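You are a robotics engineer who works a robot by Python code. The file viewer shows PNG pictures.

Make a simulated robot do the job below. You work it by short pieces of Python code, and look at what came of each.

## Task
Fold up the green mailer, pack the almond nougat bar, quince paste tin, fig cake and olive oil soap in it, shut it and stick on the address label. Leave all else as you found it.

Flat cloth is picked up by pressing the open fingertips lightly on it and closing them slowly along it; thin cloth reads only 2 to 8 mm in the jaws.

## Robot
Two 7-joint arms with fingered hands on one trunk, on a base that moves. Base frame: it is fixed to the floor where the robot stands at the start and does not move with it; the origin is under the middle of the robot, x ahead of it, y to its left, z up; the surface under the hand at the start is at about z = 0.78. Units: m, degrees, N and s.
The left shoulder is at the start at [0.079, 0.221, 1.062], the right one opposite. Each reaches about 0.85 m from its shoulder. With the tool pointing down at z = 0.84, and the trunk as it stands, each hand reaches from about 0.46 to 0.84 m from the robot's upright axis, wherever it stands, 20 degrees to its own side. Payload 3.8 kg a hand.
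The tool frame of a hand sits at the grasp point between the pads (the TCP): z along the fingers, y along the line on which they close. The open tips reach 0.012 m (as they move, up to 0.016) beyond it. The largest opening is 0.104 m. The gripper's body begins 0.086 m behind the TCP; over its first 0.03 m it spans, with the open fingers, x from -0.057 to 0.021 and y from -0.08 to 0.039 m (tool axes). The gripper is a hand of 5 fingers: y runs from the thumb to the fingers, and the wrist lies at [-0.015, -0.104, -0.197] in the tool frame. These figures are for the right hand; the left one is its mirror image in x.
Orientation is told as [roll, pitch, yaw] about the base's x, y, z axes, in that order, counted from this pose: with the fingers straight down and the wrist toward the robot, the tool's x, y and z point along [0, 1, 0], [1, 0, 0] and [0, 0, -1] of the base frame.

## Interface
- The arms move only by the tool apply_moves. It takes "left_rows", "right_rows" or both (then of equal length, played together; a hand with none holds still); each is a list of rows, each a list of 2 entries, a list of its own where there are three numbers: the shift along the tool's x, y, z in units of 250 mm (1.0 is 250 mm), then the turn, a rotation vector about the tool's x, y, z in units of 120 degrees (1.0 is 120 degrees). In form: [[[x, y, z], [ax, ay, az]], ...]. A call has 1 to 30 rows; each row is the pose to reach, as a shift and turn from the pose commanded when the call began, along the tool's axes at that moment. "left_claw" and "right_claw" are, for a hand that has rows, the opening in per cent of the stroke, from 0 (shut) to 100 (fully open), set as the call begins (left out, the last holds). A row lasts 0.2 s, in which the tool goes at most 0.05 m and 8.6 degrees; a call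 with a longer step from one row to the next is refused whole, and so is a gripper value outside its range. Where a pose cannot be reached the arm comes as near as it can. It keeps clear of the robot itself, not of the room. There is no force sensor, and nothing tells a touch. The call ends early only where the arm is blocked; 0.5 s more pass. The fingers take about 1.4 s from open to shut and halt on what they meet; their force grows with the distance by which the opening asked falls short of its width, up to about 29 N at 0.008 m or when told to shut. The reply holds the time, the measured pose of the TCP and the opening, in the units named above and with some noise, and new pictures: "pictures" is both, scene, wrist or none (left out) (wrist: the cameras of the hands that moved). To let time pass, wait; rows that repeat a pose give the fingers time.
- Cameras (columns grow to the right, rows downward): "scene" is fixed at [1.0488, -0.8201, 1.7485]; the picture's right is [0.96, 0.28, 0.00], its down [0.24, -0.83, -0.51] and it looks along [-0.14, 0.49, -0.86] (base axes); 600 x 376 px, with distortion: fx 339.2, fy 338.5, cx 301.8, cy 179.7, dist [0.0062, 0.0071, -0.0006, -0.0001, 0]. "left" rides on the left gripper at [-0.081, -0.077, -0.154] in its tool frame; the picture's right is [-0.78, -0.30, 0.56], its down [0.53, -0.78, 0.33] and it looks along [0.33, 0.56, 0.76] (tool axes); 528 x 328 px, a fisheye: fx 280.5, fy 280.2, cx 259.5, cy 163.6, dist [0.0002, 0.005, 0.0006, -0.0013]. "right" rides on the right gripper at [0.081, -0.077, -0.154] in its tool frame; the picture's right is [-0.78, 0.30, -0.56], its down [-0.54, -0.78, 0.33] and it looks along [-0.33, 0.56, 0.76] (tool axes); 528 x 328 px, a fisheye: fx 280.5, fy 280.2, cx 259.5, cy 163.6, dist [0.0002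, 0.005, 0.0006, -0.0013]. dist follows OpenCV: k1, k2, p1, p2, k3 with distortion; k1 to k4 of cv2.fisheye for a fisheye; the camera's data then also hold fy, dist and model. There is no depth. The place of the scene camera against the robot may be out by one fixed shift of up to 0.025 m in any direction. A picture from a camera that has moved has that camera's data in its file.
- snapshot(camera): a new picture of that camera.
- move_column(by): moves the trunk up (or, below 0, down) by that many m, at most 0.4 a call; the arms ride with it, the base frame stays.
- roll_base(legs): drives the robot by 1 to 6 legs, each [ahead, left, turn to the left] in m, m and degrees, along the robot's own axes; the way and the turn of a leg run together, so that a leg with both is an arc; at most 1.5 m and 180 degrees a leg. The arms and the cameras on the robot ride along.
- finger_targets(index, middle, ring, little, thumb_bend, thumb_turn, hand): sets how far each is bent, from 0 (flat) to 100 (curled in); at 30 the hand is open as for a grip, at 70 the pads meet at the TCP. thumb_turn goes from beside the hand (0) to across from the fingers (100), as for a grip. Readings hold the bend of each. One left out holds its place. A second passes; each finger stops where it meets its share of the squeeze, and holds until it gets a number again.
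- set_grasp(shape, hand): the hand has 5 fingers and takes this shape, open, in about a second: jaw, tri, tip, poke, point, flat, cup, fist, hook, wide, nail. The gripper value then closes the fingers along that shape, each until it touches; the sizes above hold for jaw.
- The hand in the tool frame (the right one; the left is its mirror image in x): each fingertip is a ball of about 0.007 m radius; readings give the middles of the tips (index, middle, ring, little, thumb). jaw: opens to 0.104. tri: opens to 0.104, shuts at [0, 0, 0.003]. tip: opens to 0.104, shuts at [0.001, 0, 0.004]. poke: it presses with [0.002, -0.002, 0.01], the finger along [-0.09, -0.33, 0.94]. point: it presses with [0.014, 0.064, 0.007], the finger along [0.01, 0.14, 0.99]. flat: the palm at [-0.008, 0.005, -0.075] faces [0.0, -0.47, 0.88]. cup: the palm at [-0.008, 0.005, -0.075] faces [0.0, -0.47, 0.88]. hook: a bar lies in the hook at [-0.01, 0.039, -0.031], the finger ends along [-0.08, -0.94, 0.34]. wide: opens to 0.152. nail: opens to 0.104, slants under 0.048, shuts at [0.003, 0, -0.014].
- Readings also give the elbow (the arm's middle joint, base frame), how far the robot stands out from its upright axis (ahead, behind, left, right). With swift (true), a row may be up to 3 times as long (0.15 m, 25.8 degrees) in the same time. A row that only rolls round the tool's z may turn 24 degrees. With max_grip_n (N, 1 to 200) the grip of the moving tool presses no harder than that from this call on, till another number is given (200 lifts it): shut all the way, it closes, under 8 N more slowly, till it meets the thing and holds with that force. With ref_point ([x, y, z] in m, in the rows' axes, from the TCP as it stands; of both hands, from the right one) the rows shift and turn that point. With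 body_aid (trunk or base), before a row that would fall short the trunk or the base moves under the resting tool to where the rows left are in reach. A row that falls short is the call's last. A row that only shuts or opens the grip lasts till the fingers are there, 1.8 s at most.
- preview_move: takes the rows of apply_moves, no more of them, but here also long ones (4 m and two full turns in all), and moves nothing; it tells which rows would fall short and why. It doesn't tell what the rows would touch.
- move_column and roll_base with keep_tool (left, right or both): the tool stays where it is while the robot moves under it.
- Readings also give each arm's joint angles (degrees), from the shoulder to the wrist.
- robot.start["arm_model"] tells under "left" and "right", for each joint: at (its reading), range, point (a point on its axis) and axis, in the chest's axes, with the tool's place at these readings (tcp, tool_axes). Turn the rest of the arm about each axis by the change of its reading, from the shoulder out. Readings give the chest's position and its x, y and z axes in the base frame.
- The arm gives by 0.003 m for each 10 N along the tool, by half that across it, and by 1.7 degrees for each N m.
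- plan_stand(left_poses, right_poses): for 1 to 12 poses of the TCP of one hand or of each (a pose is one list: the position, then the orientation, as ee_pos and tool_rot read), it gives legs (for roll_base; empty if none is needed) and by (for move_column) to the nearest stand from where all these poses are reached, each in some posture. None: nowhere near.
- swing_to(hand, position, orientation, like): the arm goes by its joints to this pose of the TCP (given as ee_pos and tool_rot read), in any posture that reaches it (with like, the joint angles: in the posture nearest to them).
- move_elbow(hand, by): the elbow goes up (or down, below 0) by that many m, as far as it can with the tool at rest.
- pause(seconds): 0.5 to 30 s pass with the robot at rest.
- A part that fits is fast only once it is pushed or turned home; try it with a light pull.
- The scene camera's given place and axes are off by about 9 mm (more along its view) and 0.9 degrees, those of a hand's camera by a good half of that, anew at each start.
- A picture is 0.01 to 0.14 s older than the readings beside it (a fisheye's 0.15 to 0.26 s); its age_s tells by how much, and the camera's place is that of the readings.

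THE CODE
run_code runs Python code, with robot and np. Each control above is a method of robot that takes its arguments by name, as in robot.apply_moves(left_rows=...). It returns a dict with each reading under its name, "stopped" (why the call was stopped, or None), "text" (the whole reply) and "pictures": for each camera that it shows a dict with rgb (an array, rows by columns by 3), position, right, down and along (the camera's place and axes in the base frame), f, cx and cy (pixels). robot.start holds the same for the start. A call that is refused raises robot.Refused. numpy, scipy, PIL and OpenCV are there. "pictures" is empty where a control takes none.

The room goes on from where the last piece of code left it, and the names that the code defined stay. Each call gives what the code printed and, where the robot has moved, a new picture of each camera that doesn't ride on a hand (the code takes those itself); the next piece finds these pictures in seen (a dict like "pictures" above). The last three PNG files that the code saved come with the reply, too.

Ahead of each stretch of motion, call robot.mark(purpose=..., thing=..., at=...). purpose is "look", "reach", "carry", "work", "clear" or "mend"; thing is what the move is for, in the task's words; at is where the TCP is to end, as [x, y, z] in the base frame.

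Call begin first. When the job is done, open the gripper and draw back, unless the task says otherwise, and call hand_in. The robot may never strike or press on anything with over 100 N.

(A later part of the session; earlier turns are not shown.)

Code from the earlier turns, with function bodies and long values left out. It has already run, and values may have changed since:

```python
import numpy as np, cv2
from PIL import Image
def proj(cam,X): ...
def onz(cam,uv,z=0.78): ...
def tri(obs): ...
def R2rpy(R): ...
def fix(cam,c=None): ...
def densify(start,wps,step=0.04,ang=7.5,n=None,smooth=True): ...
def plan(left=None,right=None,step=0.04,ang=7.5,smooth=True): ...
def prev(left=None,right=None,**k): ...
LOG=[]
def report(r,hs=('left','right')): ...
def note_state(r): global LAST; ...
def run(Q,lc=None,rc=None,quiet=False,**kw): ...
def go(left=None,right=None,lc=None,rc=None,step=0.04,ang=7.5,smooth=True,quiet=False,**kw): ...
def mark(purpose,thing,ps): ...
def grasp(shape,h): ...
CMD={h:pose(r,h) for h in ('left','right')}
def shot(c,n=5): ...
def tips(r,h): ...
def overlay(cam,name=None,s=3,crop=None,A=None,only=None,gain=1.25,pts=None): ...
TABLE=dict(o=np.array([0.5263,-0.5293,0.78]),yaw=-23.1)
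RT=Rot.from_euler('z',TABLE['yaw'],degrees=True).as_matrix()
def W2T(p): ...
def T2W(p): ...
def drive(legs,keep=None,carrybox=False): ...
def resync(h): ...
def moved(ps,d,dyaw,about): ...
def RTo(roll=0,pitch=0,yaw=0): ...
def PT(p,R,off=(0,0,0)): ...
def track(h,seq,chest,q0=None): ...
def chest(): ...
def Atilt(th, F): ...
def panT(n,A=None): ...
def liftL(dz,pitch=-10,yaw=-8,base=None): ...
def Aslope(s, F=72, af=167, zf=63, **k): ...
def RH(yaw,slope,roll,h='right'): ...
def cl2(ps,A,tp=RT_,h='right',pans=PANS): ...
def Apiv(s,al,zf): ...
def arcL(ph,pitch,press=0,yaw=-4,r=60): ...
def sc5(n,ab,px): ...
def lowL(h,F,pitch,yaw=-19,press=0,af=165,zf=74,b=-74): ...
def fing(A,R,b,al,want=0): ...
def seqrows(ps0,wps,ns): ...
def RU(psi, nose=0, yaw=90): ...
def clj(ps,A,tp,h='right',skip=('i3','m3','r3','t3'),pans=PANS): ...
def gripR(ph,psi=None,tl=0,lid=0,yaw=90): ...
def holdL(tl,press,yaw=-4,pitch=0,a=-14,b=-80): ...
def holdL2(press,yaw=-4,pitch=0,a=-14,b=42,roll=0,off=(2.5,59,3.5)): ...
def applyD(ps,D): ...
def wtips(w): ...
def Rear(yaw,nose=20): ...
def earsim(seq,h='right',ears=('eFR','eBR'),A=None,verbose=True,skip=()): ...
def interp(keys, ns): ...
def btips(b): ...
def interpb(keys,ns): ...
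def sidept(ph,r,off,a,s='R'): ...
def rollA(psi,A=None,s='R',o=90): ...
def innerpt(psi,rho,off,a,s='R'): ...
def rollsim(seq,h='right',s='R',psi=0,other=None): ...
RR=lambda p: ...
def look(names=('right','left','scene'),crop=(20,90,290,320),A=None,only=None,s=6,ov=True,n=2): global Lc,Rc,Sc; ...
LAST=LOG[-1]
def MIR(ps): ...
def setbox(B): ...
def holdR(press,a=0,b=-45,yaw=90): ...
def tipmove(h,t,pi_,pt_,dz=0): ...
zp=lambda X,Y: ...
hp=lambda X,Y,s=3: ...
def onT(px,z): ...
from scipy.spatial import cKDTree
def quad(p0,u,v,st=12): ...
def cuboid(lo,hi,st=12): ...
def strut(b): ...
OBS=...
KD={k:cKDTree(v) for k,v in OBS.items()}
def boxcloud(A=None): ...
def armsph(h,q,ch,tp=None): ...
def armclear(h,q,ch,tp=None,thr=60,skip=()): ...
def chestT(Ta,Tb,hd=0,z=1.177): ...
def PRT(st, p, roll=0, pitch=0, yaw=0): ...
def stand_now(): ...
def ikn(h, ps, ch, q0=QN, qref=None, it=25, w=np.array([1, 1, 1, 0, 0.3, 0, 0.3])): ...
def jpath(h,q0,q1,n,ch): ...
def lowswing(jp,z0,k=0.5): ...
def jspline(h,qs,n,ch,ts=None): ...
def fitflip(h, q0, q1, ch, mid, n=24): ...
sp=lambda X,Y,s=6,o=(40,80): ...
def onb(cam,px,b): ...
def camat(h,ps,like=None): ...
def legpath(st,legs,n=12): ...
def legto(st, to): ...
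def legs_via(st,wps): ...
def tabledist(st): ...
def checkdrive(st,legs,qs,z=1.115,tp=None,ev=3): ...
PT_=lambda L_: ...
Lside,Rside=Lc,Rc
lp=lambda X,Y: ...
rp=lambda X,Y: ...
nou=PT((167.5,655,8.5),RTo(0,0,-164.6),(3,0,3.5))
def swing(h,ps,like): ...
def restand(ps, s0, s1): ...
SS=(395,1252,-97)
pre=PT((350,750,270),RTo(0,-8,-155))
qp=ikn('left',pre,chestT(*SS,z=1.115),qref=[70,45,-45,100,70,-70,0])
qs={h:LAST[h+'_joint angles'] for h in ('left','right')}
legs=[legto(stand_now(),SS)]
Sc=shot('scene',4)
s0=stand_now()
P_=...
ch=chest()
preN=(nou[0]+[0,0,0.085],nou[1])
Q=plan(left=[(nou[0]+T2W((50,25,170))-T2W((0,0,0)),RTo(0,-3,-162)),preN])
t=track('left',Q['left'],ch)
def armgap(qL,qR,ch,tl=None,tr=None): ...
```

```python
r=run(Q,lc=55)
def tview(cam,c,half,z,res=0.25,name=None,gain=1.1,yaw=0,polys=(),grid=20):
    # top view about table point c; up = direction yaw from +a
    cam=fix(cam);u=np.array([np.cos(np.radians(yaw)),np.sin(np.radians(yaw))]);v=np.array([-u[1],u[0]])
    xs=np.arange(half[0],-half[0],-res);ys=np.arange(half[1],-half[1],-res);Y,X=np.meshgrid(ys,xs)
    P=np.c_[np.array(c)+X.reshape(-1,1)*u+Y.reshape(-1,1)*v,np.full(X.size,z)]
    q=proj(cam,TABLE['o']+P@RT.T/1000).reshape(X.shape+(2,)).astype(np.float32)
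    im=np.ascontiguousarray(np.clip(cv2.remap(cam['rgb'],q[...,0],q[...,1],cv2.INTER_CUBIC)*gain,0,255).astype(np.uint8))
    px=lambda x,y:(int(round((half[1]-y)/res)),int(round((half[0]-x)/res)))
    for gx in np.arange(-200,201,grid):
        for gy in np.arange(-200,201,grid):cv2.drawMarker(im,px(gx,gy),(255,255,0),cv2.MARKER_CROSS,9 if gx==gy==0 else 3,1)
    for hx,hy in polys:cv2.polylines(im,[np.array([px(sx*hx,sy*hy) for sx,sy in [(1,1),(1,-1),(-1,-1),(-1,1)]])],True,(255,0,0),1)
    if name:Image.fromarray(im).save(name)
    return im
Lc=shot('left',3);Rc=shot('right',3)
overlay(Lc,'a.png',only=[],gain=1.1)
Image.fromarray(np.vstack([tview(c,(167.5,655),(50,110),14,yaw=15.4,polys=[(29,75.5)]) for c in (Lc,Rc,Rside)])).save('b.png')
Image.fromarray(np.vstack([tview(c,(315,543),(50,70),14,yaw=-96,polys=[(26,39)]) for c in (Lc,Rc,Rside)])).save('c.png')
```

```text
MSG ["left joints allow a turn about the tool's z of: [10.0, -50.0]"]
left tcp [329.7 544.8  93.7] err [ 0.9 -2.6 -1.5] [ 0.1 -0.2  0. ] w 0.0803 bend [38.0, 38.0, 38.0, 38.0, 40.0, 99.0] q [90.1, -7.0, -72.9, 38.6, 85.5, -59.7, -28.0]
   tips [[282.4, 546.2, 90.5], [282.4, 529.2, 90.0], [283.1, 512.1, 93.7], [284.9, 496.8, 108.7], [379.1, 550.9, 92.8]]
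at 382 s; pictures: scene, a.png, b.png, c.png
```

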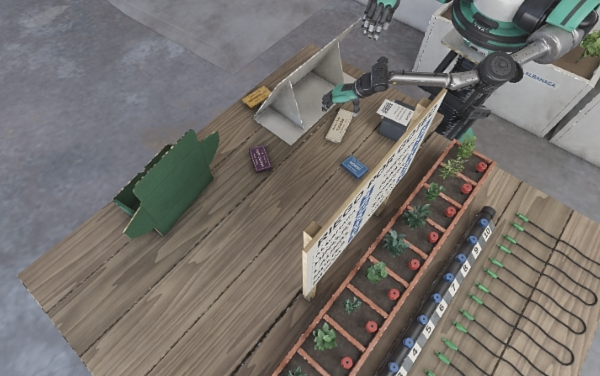

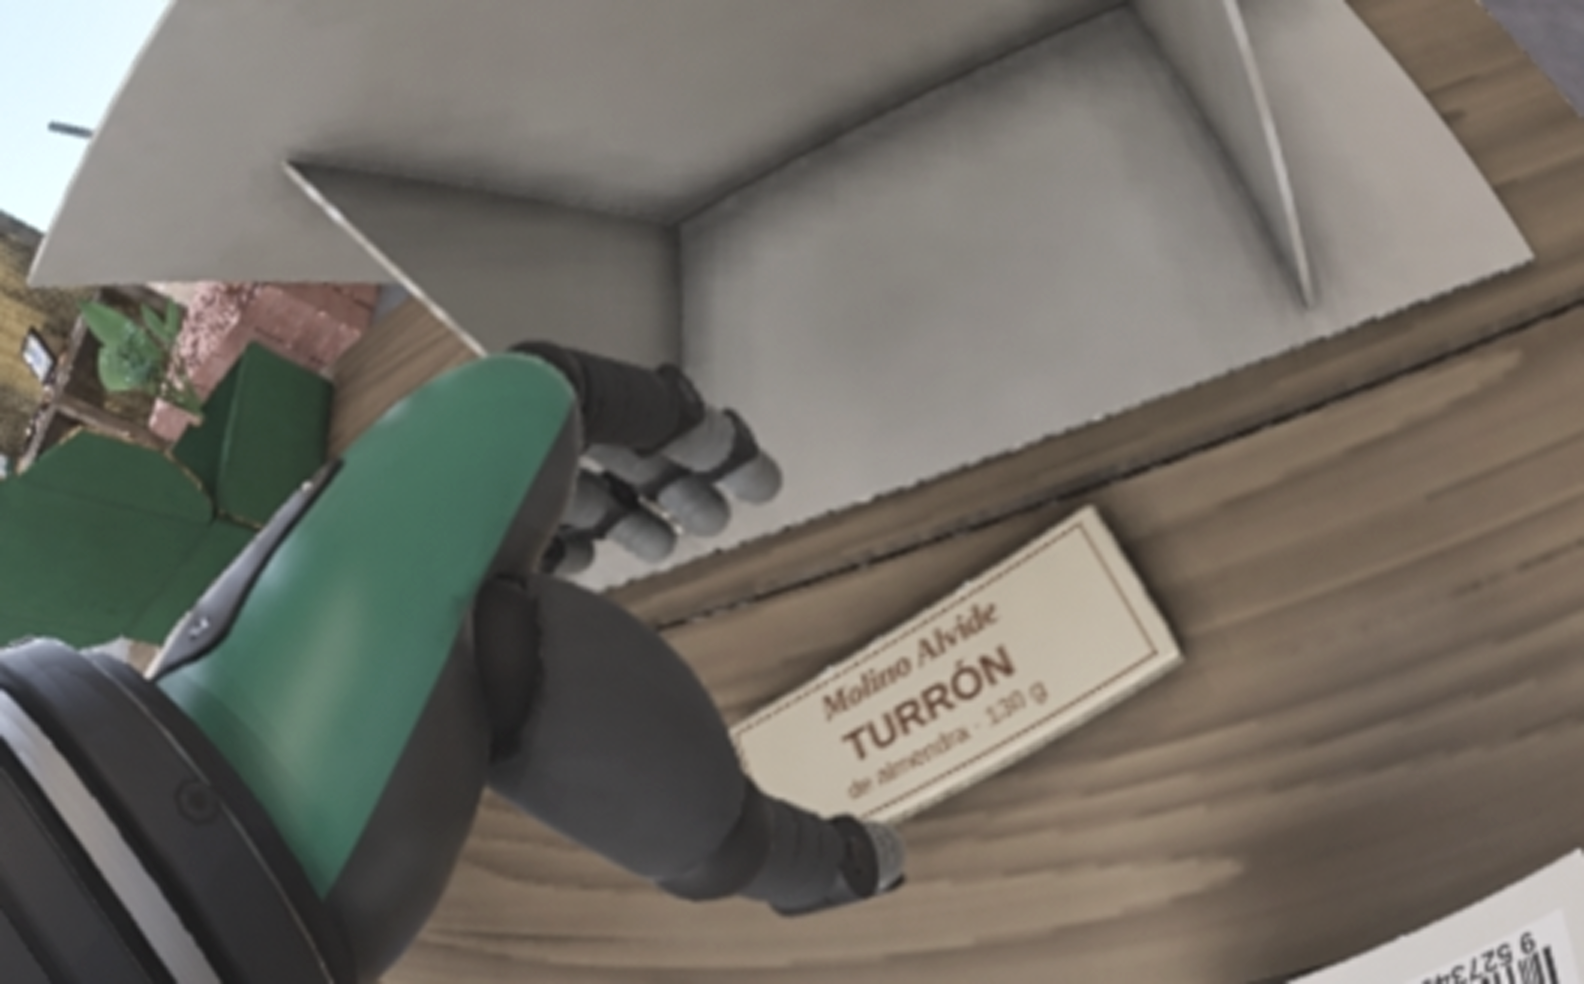

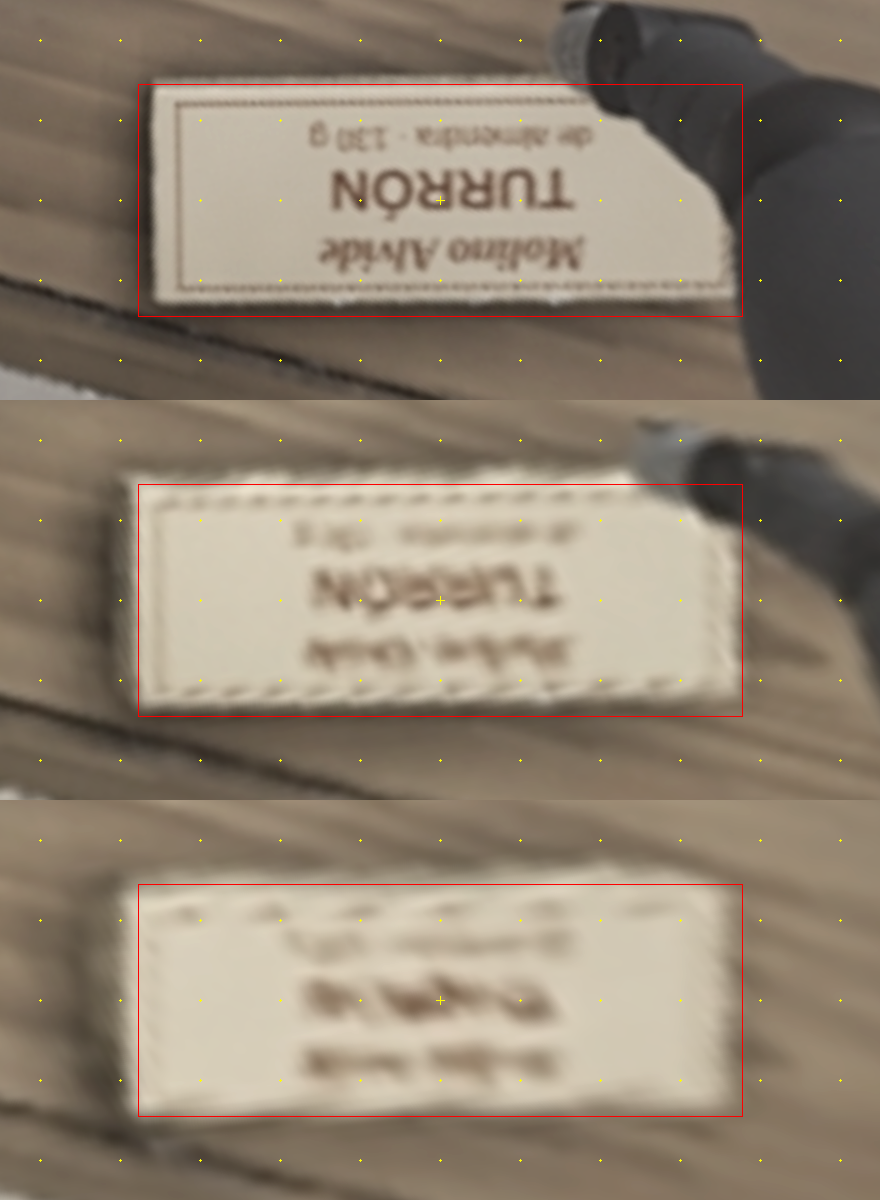

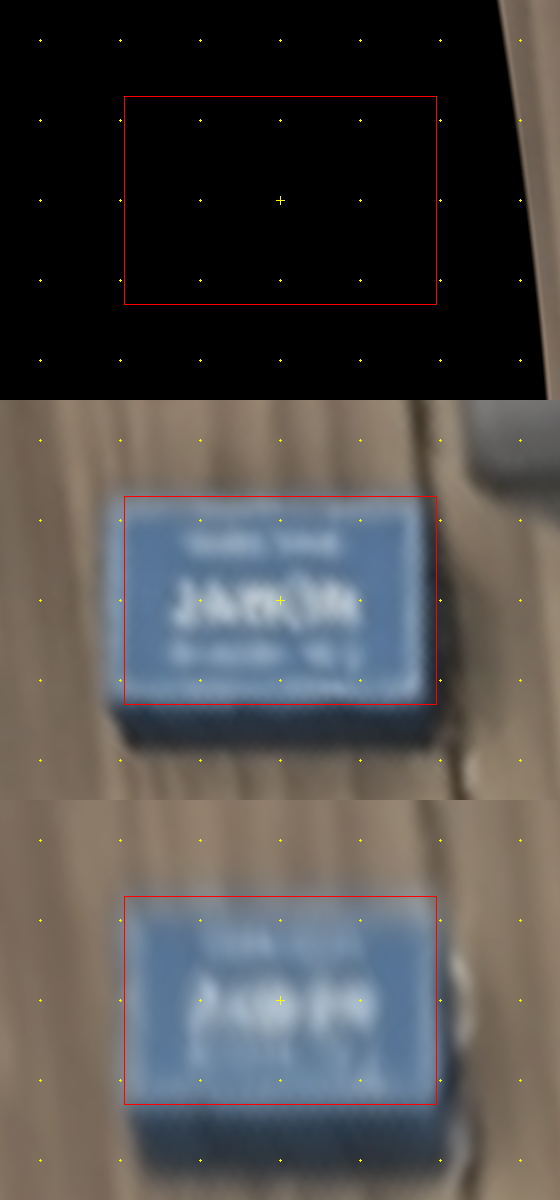

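```python
resync('left')
nou=PT((169,654,10.5),RTo(0,0,-164.6),(3,0,3.5))
r=run({'left':seqrows(CMD['left'],[(nou[0]+[0,0,0.014],nou[1]),nou],[2,1])})
print(W2T(tips(r,'left')).round(1))
r=run({'left':[CMD['left']]},lc=0,max_grip_n=14)
print(W2T(tips(r,'left')).round(1))
Lc=shot('left',2);overlay(Lc,'a.png',only=[],gain=1.1)
```

```text
MSG ["left joints allow a turn about the tool's z of: [0.0, -80.0]"]
left tcp [327.5 544.1  12. ] err [-2.6 -2.1 -0.2] [ 0.  -0.1  0.1] w 0.0804 bend [38.0, 38.0, 38.0, 38.0, 40.0, 99.0] q [85.9, -10.3, -81.1, 30.2, 93.0, -51.0, -35.2]
   tips [[280.4, 544.9, 8.7], [280.3, 527.9, 8.2], [281.1, 510.8, 11.9], [283.0, 495.5, 26.9], [377.0, 549.8, 10.7]]
[[119.3 648.3  10.5]
 [121.8 631.4  10. ]
 [125.1 614.6  13.7]
 [129.3 599.8  28.7]
 [214.  667.6  12.5]]
MSG ["left joints allow a turn about the tool's z of: [0.0, -80.0]"]
left tcp [327.5 543.6  11.9] err [-2.6 -2.6 -0.3] [-0.1 -0.1  0.1] w 0.0001 bend [70.0, 71.0, 65.0, 44.0, 69.0, 100.0] q [85.9, -10.4, -81.0, 30.0, 93.0, -51.0, -35.4]
   tips [[323.4, 549.4, 7.4], [326.6, 533.1, 8.8], [317.3, 513.6, 13.6], [289.8, 495.9, 26.0], [336.0, 544.6, 8.8]]
[[161.1 659.1   9.2]
 [166.7 643.4  10.6]
 [160.5 622.8  15.4]
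 [135.8 601.2  27.8]
 [174.3 656.3  10.6]]
at 387 s; pictures: scene, a.png
```

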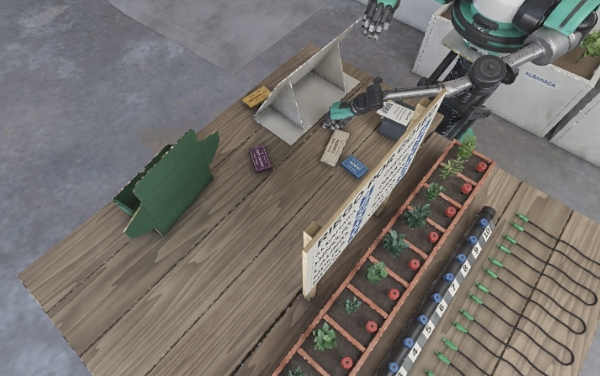

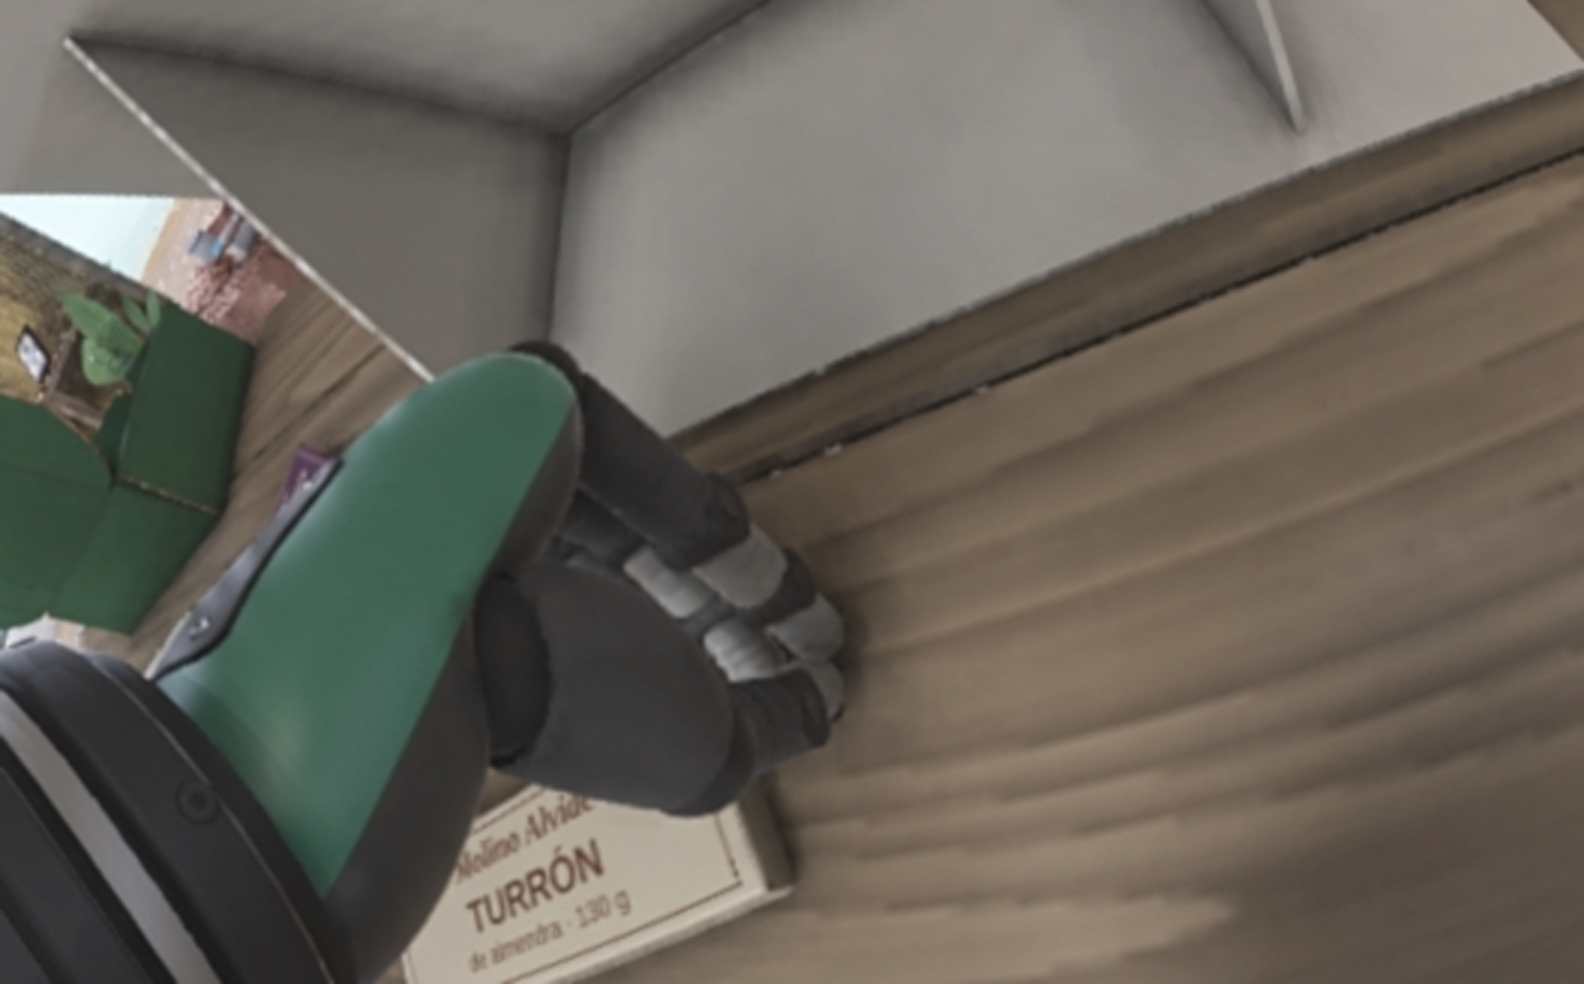

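```python
print(LOG[-2]['time_s'],LOG[-1]['time_s'],LOG[-3]['time_s']);print(LAST['text'])
Lc=shot('left',3);Rc=shot('right',4);Sc=shot('scene',6)
overlay(Rc,'a.png',7,(130,60,330,220),only=[],gain=1.1)
Image.fromarray(np.vstack([tview(c,(220,560),(110,130),14,res=0.4,yaw=15.4,polys=[]) for c in (Lc,Rc)])).save('b.png')
overlay(Sc,'c.png',12,(305,80,405,190),only=[],gain=1.1)
```

```text
382.7 386.7 381.8
time_s: 386.7
left_ee_pos: [0.9356, 0.0071, 0.7922]
left_tool_rot: [0.1, 0.1, 172.4]
left_grip_width: 0.0001
left_shape: wide
left_bend: [70.0, 71.0, 65.0, 44.0, 69.0, 100.0]
left_fingertips: [[-0.006, 0.0034, 0.0049], [0.0106, 0.0022, 0.0036], [0.0288, 0.0137, -0.0012], [0.0431, 0.0432, -0.0136], [0.0003, -0.0086, 0.0036]]
left_joint angles: [85.9, -10.4, -81.0, 30.0, 93.0, -51.0, -35.4]
left_elbow: [1.3357, 0.111, 1.0404]
right_ee_pos: [1.0008, 0.1524, 1.0939]
right_tool_rot: [0.0, -15.2, -104.9]
right_grip_width: 0.0784
right_shape: wide
right_bend: [39.0, 40.0, 39.0, 42.0, 40.0, 99.0]
right_fingertips: [[0.0052, 0.0472, 0.0042], [-0.0106, 0.0474, 0.0034], [-0.0269, 0.0487, -0.0003], [-0.0423, 0.0459, -0.0129], [0.0, -0.0479, 0.0031]]
right_joint angles: [78.0, 61.1, -34.0, 132.8, 66.6, -88.3, 44.0]
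right_elbow: [0.8689, 0.5228, 1.0699]
left joints allow a turn about the tool's z of: [0.0, -80.0]
trunk travel left (down, up): [-0.189, 0.267]
robot x, y, heading: [1.3843, 0.4752, -120.4]
stands out: [0.696, 0.345, 0.359, 0.546]
chest position: [1.3712, 0.4545, 1.1137]
chest axes: [[-0.4957, -0.8481, -0.1873], [0.8633, -0.5046, 0.0001], [-0.0946, -0.1617, 0.9823]]
at 387 s; pictures: a.png, b.png, c.png
```

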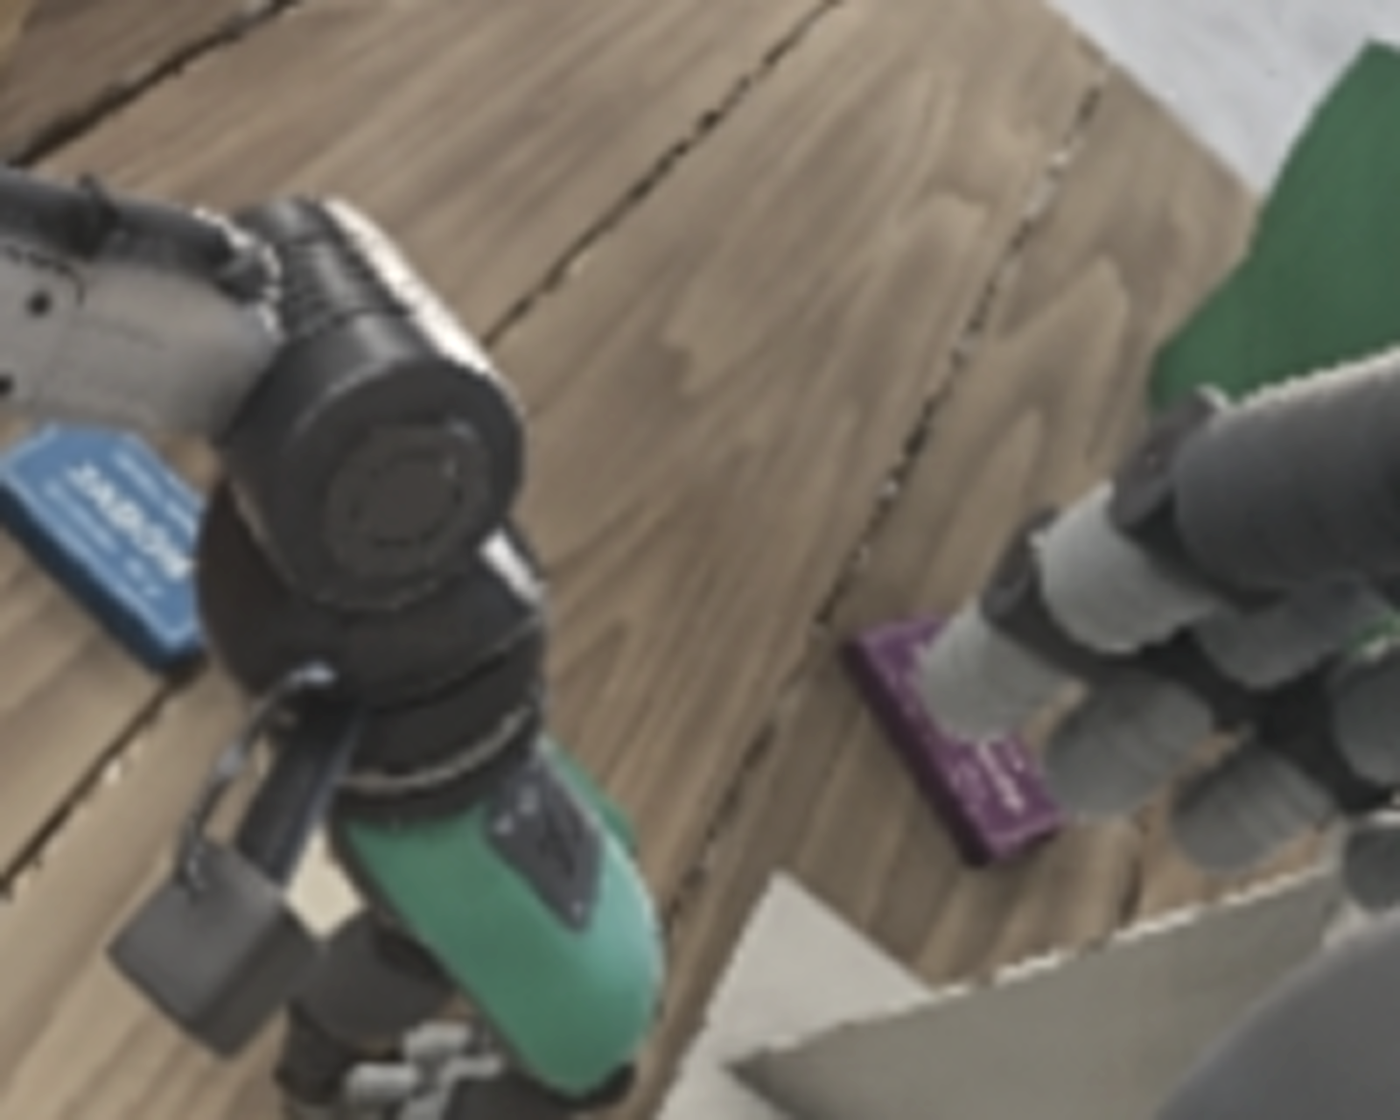

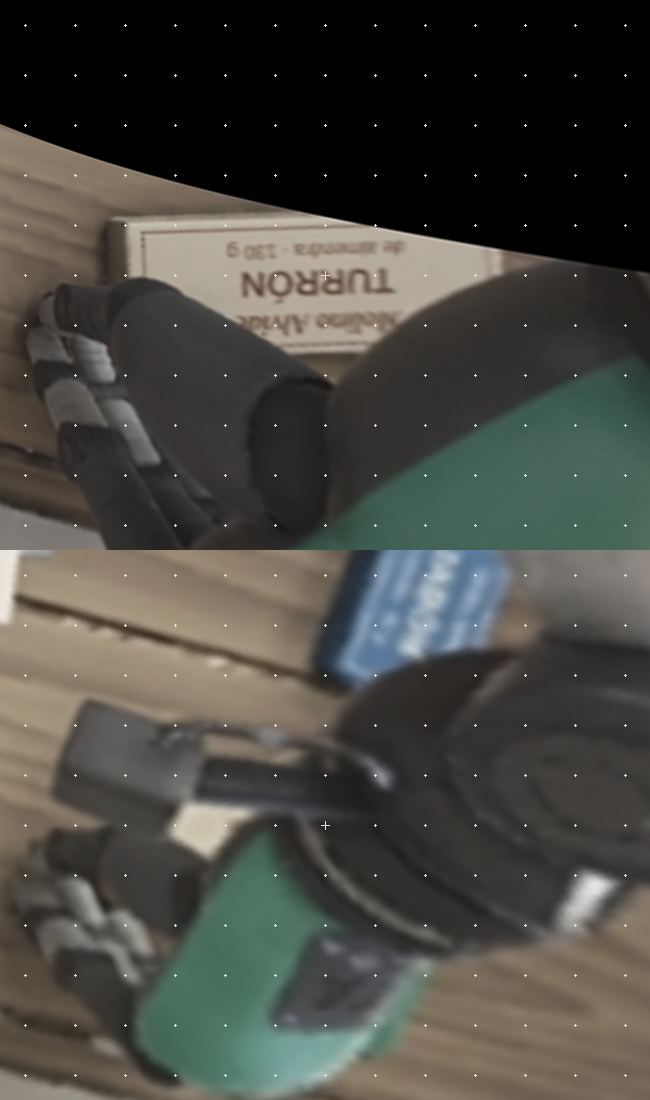

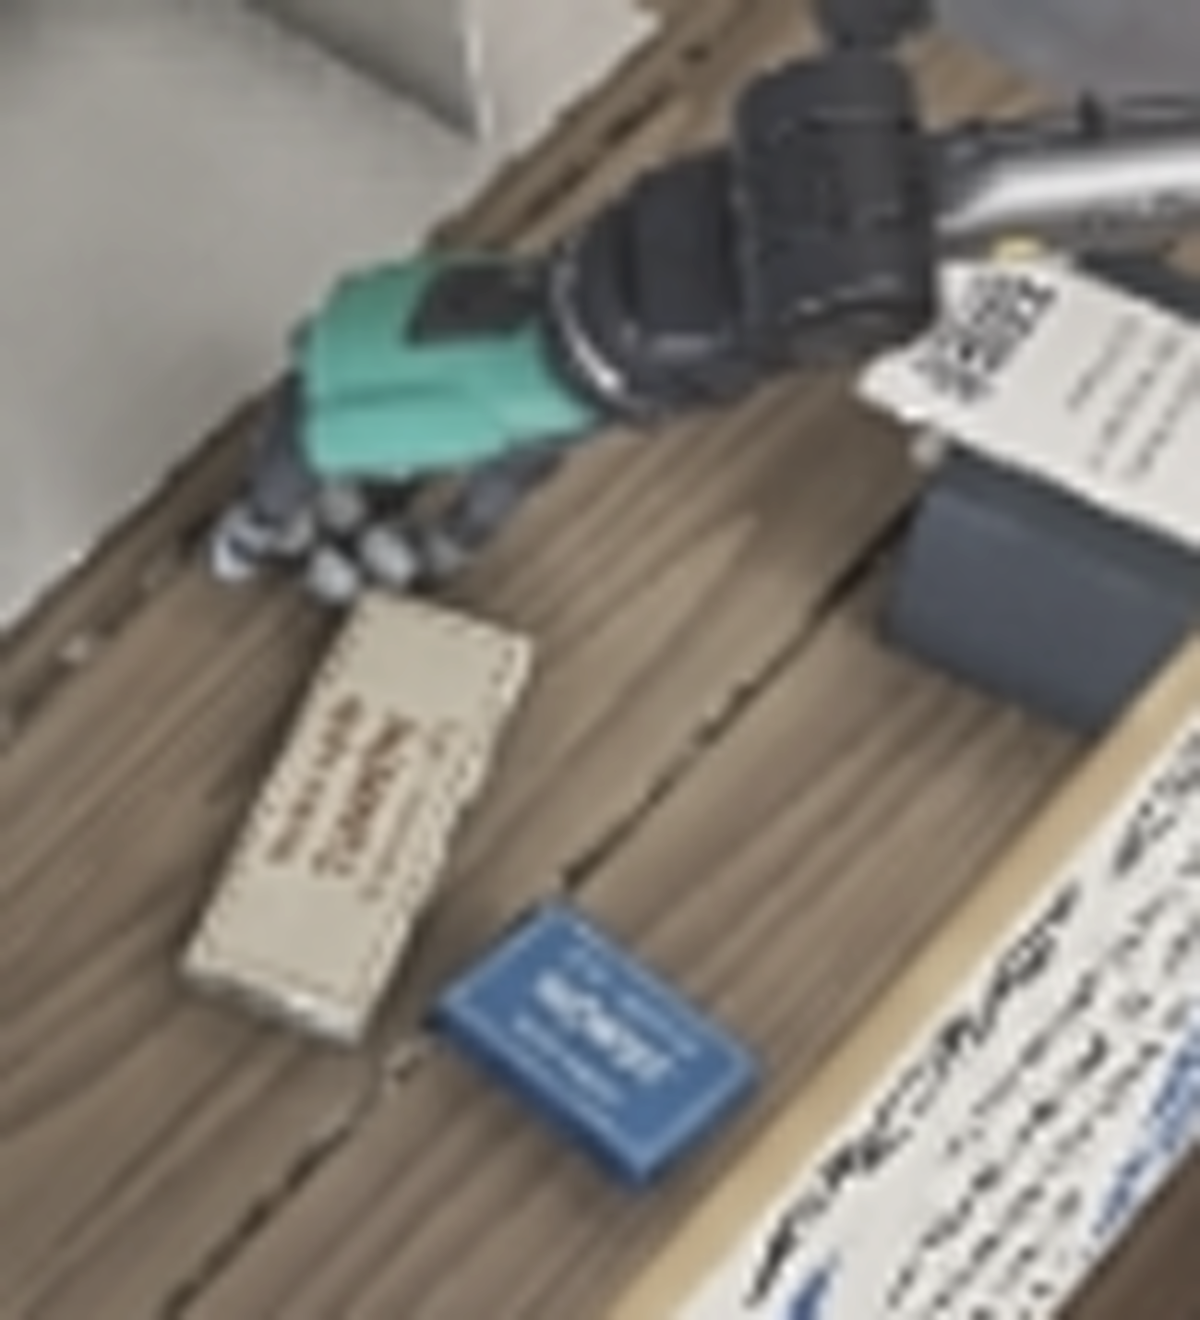

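```python
sp12=lambda X,Y:sp(X,Y,12,(305,80))
print([W2T(onz(Sc,sp12(*p),0.7785+0.014)[0]).round(1) for p in [(365,592),(533,638),(360,1030),(185,968)]])
print([W2T(onz(Sc,sp12(*p),0.7785+0.014)[0]).round(1) for p in [(553,897),(762,1072),(642,1172),(438,997)]])
NC=(215,562);nou=PT((*NC,10.5),RTo(0,0,-163.5),(2,0,3.5));soap=PT((317,543,10.5),RTo(0,0,-96),(-2,0,3.5))
for st in [(395,1261,-97.3),(390,1205,-97),(385,1205,-102),(375,1205,-105),(390,1215,-105)]:
    ch=chestT(*st,z=1.115);print(st,tabledist(st))
    for h,g in [('left',nou),('right',soap)]:
        t=ikn(h,g,ch,q0=LAST[h+'_joint angles'],qref=[70,20,-60,60,40,-60,0]);print('   ',h,t,armclear(h,t[2],ch,thr=70))
    print(armclear('right',LAST['right_joint angles'],ch,thr=90))
```

```text
[array([173.9, 625.9,  14. ]), array([223.6, 644.7,  14. ]), array([269.5, 498.7,  14. ]), array([218.1, 483. ,  14. ])]
[array([284.4, 571.6,  14. ]), array([365.2, 561.1,  14. ]), array([358.5, 512.1,  14. ]), array([279.7, 522.1,  14. ])]
(395, 1261, -97.3) (60, 310)
    left (46, 2, [86, -4, -82, 29, 100, -49, -45]) ({'disp': (np.str_('cam'), 64), 'plants': (np.str_('fore'), 30)}, [521, 898, 258])
    right (0, 0, [79, -5, -60, 36, 29, -59, 41]) ({}, [184, 949, 235])
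({}, [-97, 1106, 291])
(390, 1205, -97) (4, 366)
    left (0, 0, [81, -9, -54, 26, 71, -59, -44]) ({'plants': (np.str_('fore'), 24)}, [500, 852, 248])
    right (0, 0, [70, 7, -60, 65, 24, -71, 49]) ({'stand': (np.str_('upper'), 44)}, [121, 913, 191])
({}, [-102, 1047, 291])
(385, 1205, -102) (1, 368)
    left (0, 0, [75, 4, -55, 45, 70, -61, -35]) ({'stand': (np.str_('i3'), 66), 'plants': (np.str_('fore'), -18)}, [528, 833, 216])
    right (0, 0, [72, -2, -62, 56, 24, -68, 47]) ({'stand': (np.str_('upper'), 55)}, [137, 926, 200])
({'stand': (np.str_('t3'), 66)}, [-118, 1091, 291])
(375, 1205, -105) (0, 369)
    left (0, 0, [73, 12, -55, 54, 70, -61, -31]) ({'stand': (np.str_('i3'), 65), 'plants': (np.str_('fore'), -34)}, [539, 821, 208])
    right (0, 0, [74, -9, -63, 48, 24, -66, 46]) ({'stand': (np.str_('upper'), 60)}, [147, 932, 212])
({'stand': (np.str_('t3'), 42)}, [-134, 1117, 291])
(390, 1215, -105) (9, 359)
    left (0, 0, [75, 8, -55, 46, 70, -60, -34]) ({'plants': (np.str_('fore'), -22)}, [533, 831, 216])
    right (0, 0, [75, -9, -62, 45, 26, -64, 43]) ({}, [161, 940, 217])
({'stand': (np.str_('t3'), 54)}, [-119, 1127, 291])
at 387 s; pictures: none, as the robot has not moved
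```

```python
S4x=lambda X,Y:sp(X,Y,4,(270,60))
for n,r_,s_ in [('plant top',(300,20),(800,305)),('plant mid',(290,65),(790,345)),('planter corner',(240,185),(738,318)),('planter corner2',(125,80),(900,408)),('dripper',(222,45),(848,425))]:
    X,e=tri([(Rside,hp(*r_)),(Sc,S4x(*s_))]);print(n,W2T(X).round(0),np.round(e,1).tolist())
for st in [(280,1215,-90),(300,1220,-93),(250,1220,-92),(320,1215,-97),(350,1210,-99),(330,1205,-94)]:
    ch=chestT(*st,z=1.115);print(st,tabledist(st))
    for h,g in [('left',nou),('right',soap)]:
        t=ikn(h,g,ch,q0=LAST[h+'_joint angles'],qref=[80,20,-70,60,60,-60,0] if h=='left' else [65,10,-45,60,10,-60,40]);print('   ',h,t,armclear(h,t[2],ch,thr=70))
```

```text
plant top [568. 744. 185.] [[-0.6, -0.6], [-0.6, 0.0]]
plant mid [574. 736. 149.] [[-2.4, -2.2], [-2.4, -0.0]]
planter corner [534. 789.  94.] [[-0.1, -0.1], [-0.1, -0.0]]
planter corner2 [670. 789.  93.] [[-1.2, -1.2], [-1.4, 0.1]]
dripper [644. 726. 118.] [[-1.1, -1.1], [-1.4, 0.1]]
(280, 1215, -90) (15, 356)
    left (0, 0, [82, -2, -65, 32, 86, -61, -51]) ({'plants': (np.str_('fore'), 52)}, [464, 872, 246])
    right (0, 0, [67, -5, -49, 55, 9, -75, 50]) ({'stand': (np.str_('upper'), 28)}, [107, 901, 184])
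(300, 1220, -93) (20, 350)
    left (0, 0, [82, 0, -65, 33, 86, -60, -49]) ({'plants': (np.str_('fore'), 42)}, [476, 867, 246])
    right (0, 0, [68, -7, -49, 52, 10, -72, 48]) ({'stand': (np.str_('upper'), 43)}, [120, 914, 189])
(250, 1220, -92) (20, 350)
    left (0, 0, [80, 7, -65, 42, 87, -62, -49]) ({'stand': (np.str_('i3'), 63), 'plants': (np.str_('fore'), 47)}, [468, 871, 236])
    right (0, 0, [72, -15, -49, 40, 8, -69, 50]) ({'stand': (np.str_('upper'), 24)}, [115, 910, 212])
(320, 1215, -97) (14, 356)
    left (0, 0, [80, 7, -66, 44, 84, -59, -41]) ({'stand': (np.str_('i3'), 67), 'plants': (np.str_('fore'), 12)}, [507, 848, 236])
    right (0, 0, [68, -10, -50, 50, 10, -70, 45]) ({'stand': (np.str_('upper'), 58)}, [135, 924, 191])
(350, 1210, -99) (8, 362)
    left (0, 0, [80, 7, -67, 44, 82, -57, -37]) ({'plants': (np.str_('fore'), -3)}, [523, 837, 235])
    right (0, 0, [67, -7, -50, 54, 12, -71, 43]) ({'stand': (np.str_('upper'), 66)}, [140, 927, 185])
(330, 1205, -94) (5, 365)
    left (0, 0, [81, 1, -66, 39, 83, -58, -42]) ({'plants': (np.str_('fore'), 16)}, [505, 850, 241])
    right (0, 0, [64, -2, -49, 62, 11, -75, 47]) ({'stand': (np.str_('upper'), 51)}, [120, 911, 170])
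at 387 s; pictures: none, as the robot has not moved
```

```python
OBS['plants']=np.vstack([cuboid((532,-300,0),(675,792,95),20),cuboid((535,-300,95),(610,780,192),20)]);KD['plants']=cKDTree(OBS['plants'])
mark('mend','almond nougat bar',nou)
resync('left');resync('right')
s0=stand_now()
go(left=[(CMD['left'][0]+[0,0,0.04],CMD['left'][1]),PT((185,640,85),RTo(0,0,-163.5))],right=[PRT(s0,(490,-150,335),0,-12,8)])
grasp('tri','left')
SS=(310,1218,-95)
r=drive([legto(s0,SS)],keep='left');print(stand_now())
resync('left');resync('right');ch=chest()
for h in ('left','right'):print(armclear(h,LAST[h+'_joint angles'],ch,thr=90))
prev(left=[(nou[0]+[0,0,0.06],nou[1]),nou])
Lc=shot('left',3);overlay(Lc,'a.png',only=[],gain=1.1)
tview(Lc,NC,(60,110),14,yaw=16.5,polys=[(27,75)],name='b.png');
```

```text
MSG ["left joints allow a turn about the tool's z of: [10.0, -90.0]", "right joints allow a turn about the tool's z of: [140.0, -200.0]"]
left tcp [347.  526.1  82.2] err [ 2.8 -0.8 -1. ] [-0.   0.1 -0.1] w 0.0001 bend [70.0, 71.0, 69.0, 46.0, 72.0, 100.0] q [92.8, -3.7, -81.5, 38.8, 95.5, -56.1, -29.8]
   tips [[343.8, 530.4, 79.2], [346.9, 514.9, 79.1], [342.9, 498.3, 82.2], [314.6, 478.9, 92.9], [350.4, 525.4, 79.9]]
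right tcp [366.9 677.7 333.8] err [ 0.8 -1.3  0.6] [-0.1  0.   0.2] w 0.0784 bend [39.0, 40.0, 39.0, 42.0, 40.0, 99.0] q [88.1, 49.3, -40.8, 124.9, 61.6, -100.5, 49.9]
   tips [[366.5, 630.5, 339.8], [350.8, 632.5, 340.6], [334.6, 634.2, 344.5], [320.0, 641.6, 356.2], [373.8, 723.6, 321.1]]
left tri [33.0, 33.0, 92.0, 93.0, 33.0, 98.0] [[-8.3, 55.2, 3.9], [8.7, 54.0, 5.1], [24.8, -6.7, -51.0], [36.9, -9.3, -57.1], [-1.2, -54.9, 2.4]] 0.0961
base [   1.3045    0.4723 -118.5   ] T [ 323. 1227.    2.] stopped in leg 1: the robot was blocked (the scanner: something stands in the base's way); the commanded pose is now the measured one
left tcp [345.  524.8  81.5] err [ 0.8 -2.2 -1.7] [-0.1  0.3 -0.2] w 0.0961 bend [31.0, 30.0, 95.0, 96.0, 35.0, 97.0] q [91.2, 14.6, -83.1, 68.3, 90.8, -54.8, -18.7]
   tips [[284.8, 527.2, 78.6], [287.1, 509.5, 77.9], [354.8, 502.7, 137.6], [356.8, 490.6, 143.2], [403.2, 533.0, 80.5]]
right tcp [305.7 644.1 334. ] err [ 1.6 -3.   0.8] [ 0.1 -0.   0.1] w 0.0784 bend [39.0, 40.0, 39.0, 42.0, 40.0, 99.0] q [88.1, 49.4, -40.8, 124.9, 61.6, -100.5, 49.9]
   tips [[304.9, 597.7, 340.0], [289.2, 599.3, 340.8], [272.9, 600.4, 344.7], [258.2, 607.4, 356.4], [309.4, 691.0, 321.4]]
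STOPPED stopped in leg 1: the robot was blocked (the scanner: something stands in the base's way); the commanded pose is now the measured one
(np.float64(322.840233225649), np.float64(1226.6099558583442), -95.4)
({'stand': (np.str_('r2'), 75), 'disp': (np.str_('t3'), 70), 'plants': (np.str_('fore'), 53)}, [554, 851, 283])
({'stand': (np.str_('t3'), 83)}, [-131, 999, 304])
5 rows: every row is in reach
left fingertips at the last pose, as now bent (base frame): [[0.889, -0.079, 0.789], [0.886, -0.097, 0.788], [0.949, -0.12, 0.848], [0.949, -0.131, 0.853], [1.005, -0.101, 0.791]]
at 396 s; pictures: scene, a.png, b.png
```

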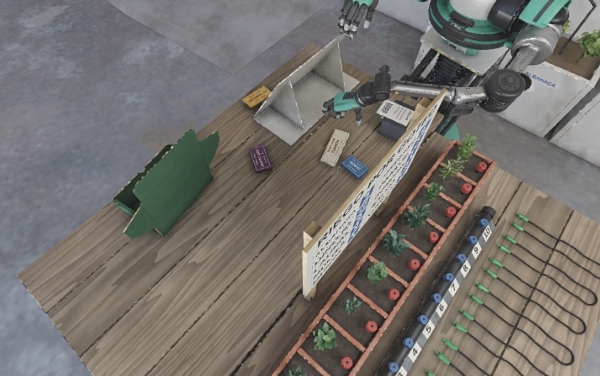

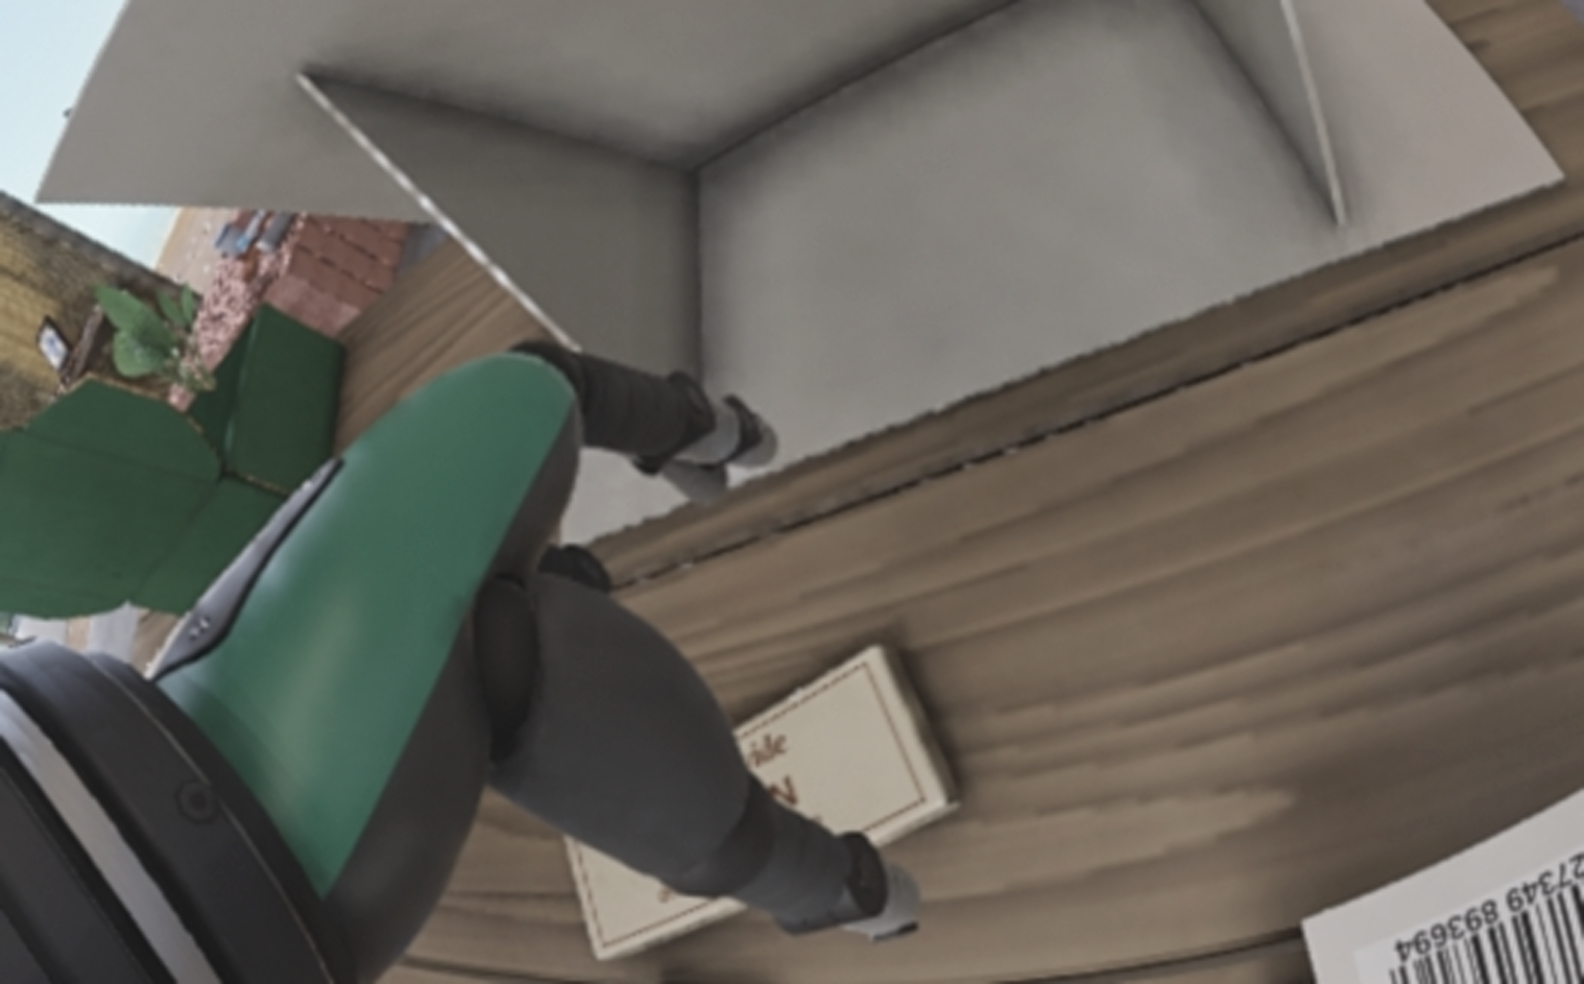

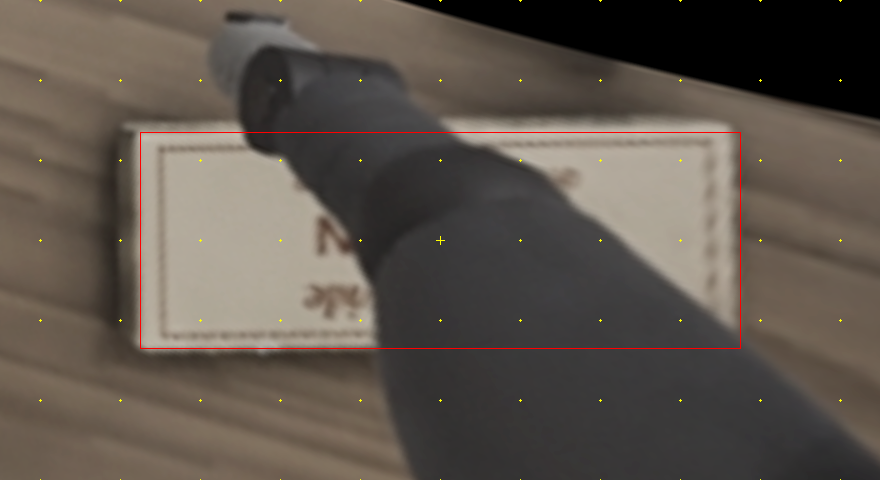

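```python
nou=PT((214.5,563,10.8),RTo(0,0,-163),(1,0,4))
Q={'left':densify(CMD['left'],[(nou[0]+[0,0,0.045],nou[1]),(nou[0]+[0,0,0.012],nou[1])],step=0.03)+[nou]}
print([armclear('left',x[2],ch,thr=60)[0] for x in track('left',Q['left'],ch)])
r=run(Q,lc=70);print(W2T(tips(r,'left')).round(1),r['left_fingertips'])
r=run({'left':[CMD['left']]},lc=46,max_grip_n=10)
print(W2T(tips(r,'left')).round(1),r['left_fingertips'],r['time_s'])
Lc=shot('left',1);overlay(Lc,'a.png',only=[],gain=1.1)
tview(Lc,NC,(60,110),14,yaw=16.5,polys=[(27,75)],name='b.png');
```

```text
[{'plants': (np.str_('fore'), 54)}, {'plants': (np.str_('fore'), 58)}, {}, {'plants': (np.str_('fore'), 55)}, {'plants': (np.str_('fore'), 55)}]
MSG ["left joints allow a turn about the tool's z of: [0.0, -110.0]"]
left tcp [361.7 447.5  11.9] err [-0.   0.1 -1.1] [-0.   0.1 -0.2] w 0.0746 bend [42.0, 42.0, 95.0, 96.0, 41.0, 99.0] q [85.3, 0.5, -75.7, 31.3, 96.6, -56.0, -47.5]
   tips [[317.0, 451.0, 8.1], [319.8, 433.1, 8.1], [371.5, 423.8, 67.5], [374.7, 412.8, 73.9], [405.0, 454.0, 8.4]]
[[169.4 560.8   9.9]
 [175.  543.6   9.9]
 [227.5 542.1  69.3]
 [232.2 531.7  75.7]
 [256.1 577.   10.2]] [[-0.0097, 0.0433, 0.0045], [0.0084, 0.043, 0.0045], [0.025, -0.0067, -0.055], [0.0363, -0.0082, -0.0614], [-0.0002, -0.0443, 0.004]]
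MSG ["left joints allow a turn about the tool's z of: [0.0, -110.0]"]
left tcp [361.3 446.6  11.3] err [-0.4 -0.8 -1.7] [ 0.   0.  -0.2] w 0.0497 bend [51.0, 51.0, 98.0, 99.0, 51.0, 100.0] q [85.2, 0.6, -75.9, 31.5, 96.5, -55.9, -47.2]
   tips [[328.4, 450.2, 8.0], [331.3, 434.0, 7.8], [372.1, 424.5, 71.4], [374.4, 413.1, 77.4], [395.0, 452.1, 7.9]]
[[180.9 561.8   9.8]
 [186.2 546.2   9.6]
 [227.9 542.8  73.2]
 [231.9 531.9  79.2]
 [246.4 573.6   9.7]] [[-0.0076, 0.0321, 0.0034], [0.0088, 0.0315, 0.0036], [0.0241, -0.0074, -0.06], [0.0357, -0.0081, -0.066], [0.0, -0.0341, 0.0034]] 400.8
at 401 s; pictures: scene, a.png, b.png
```

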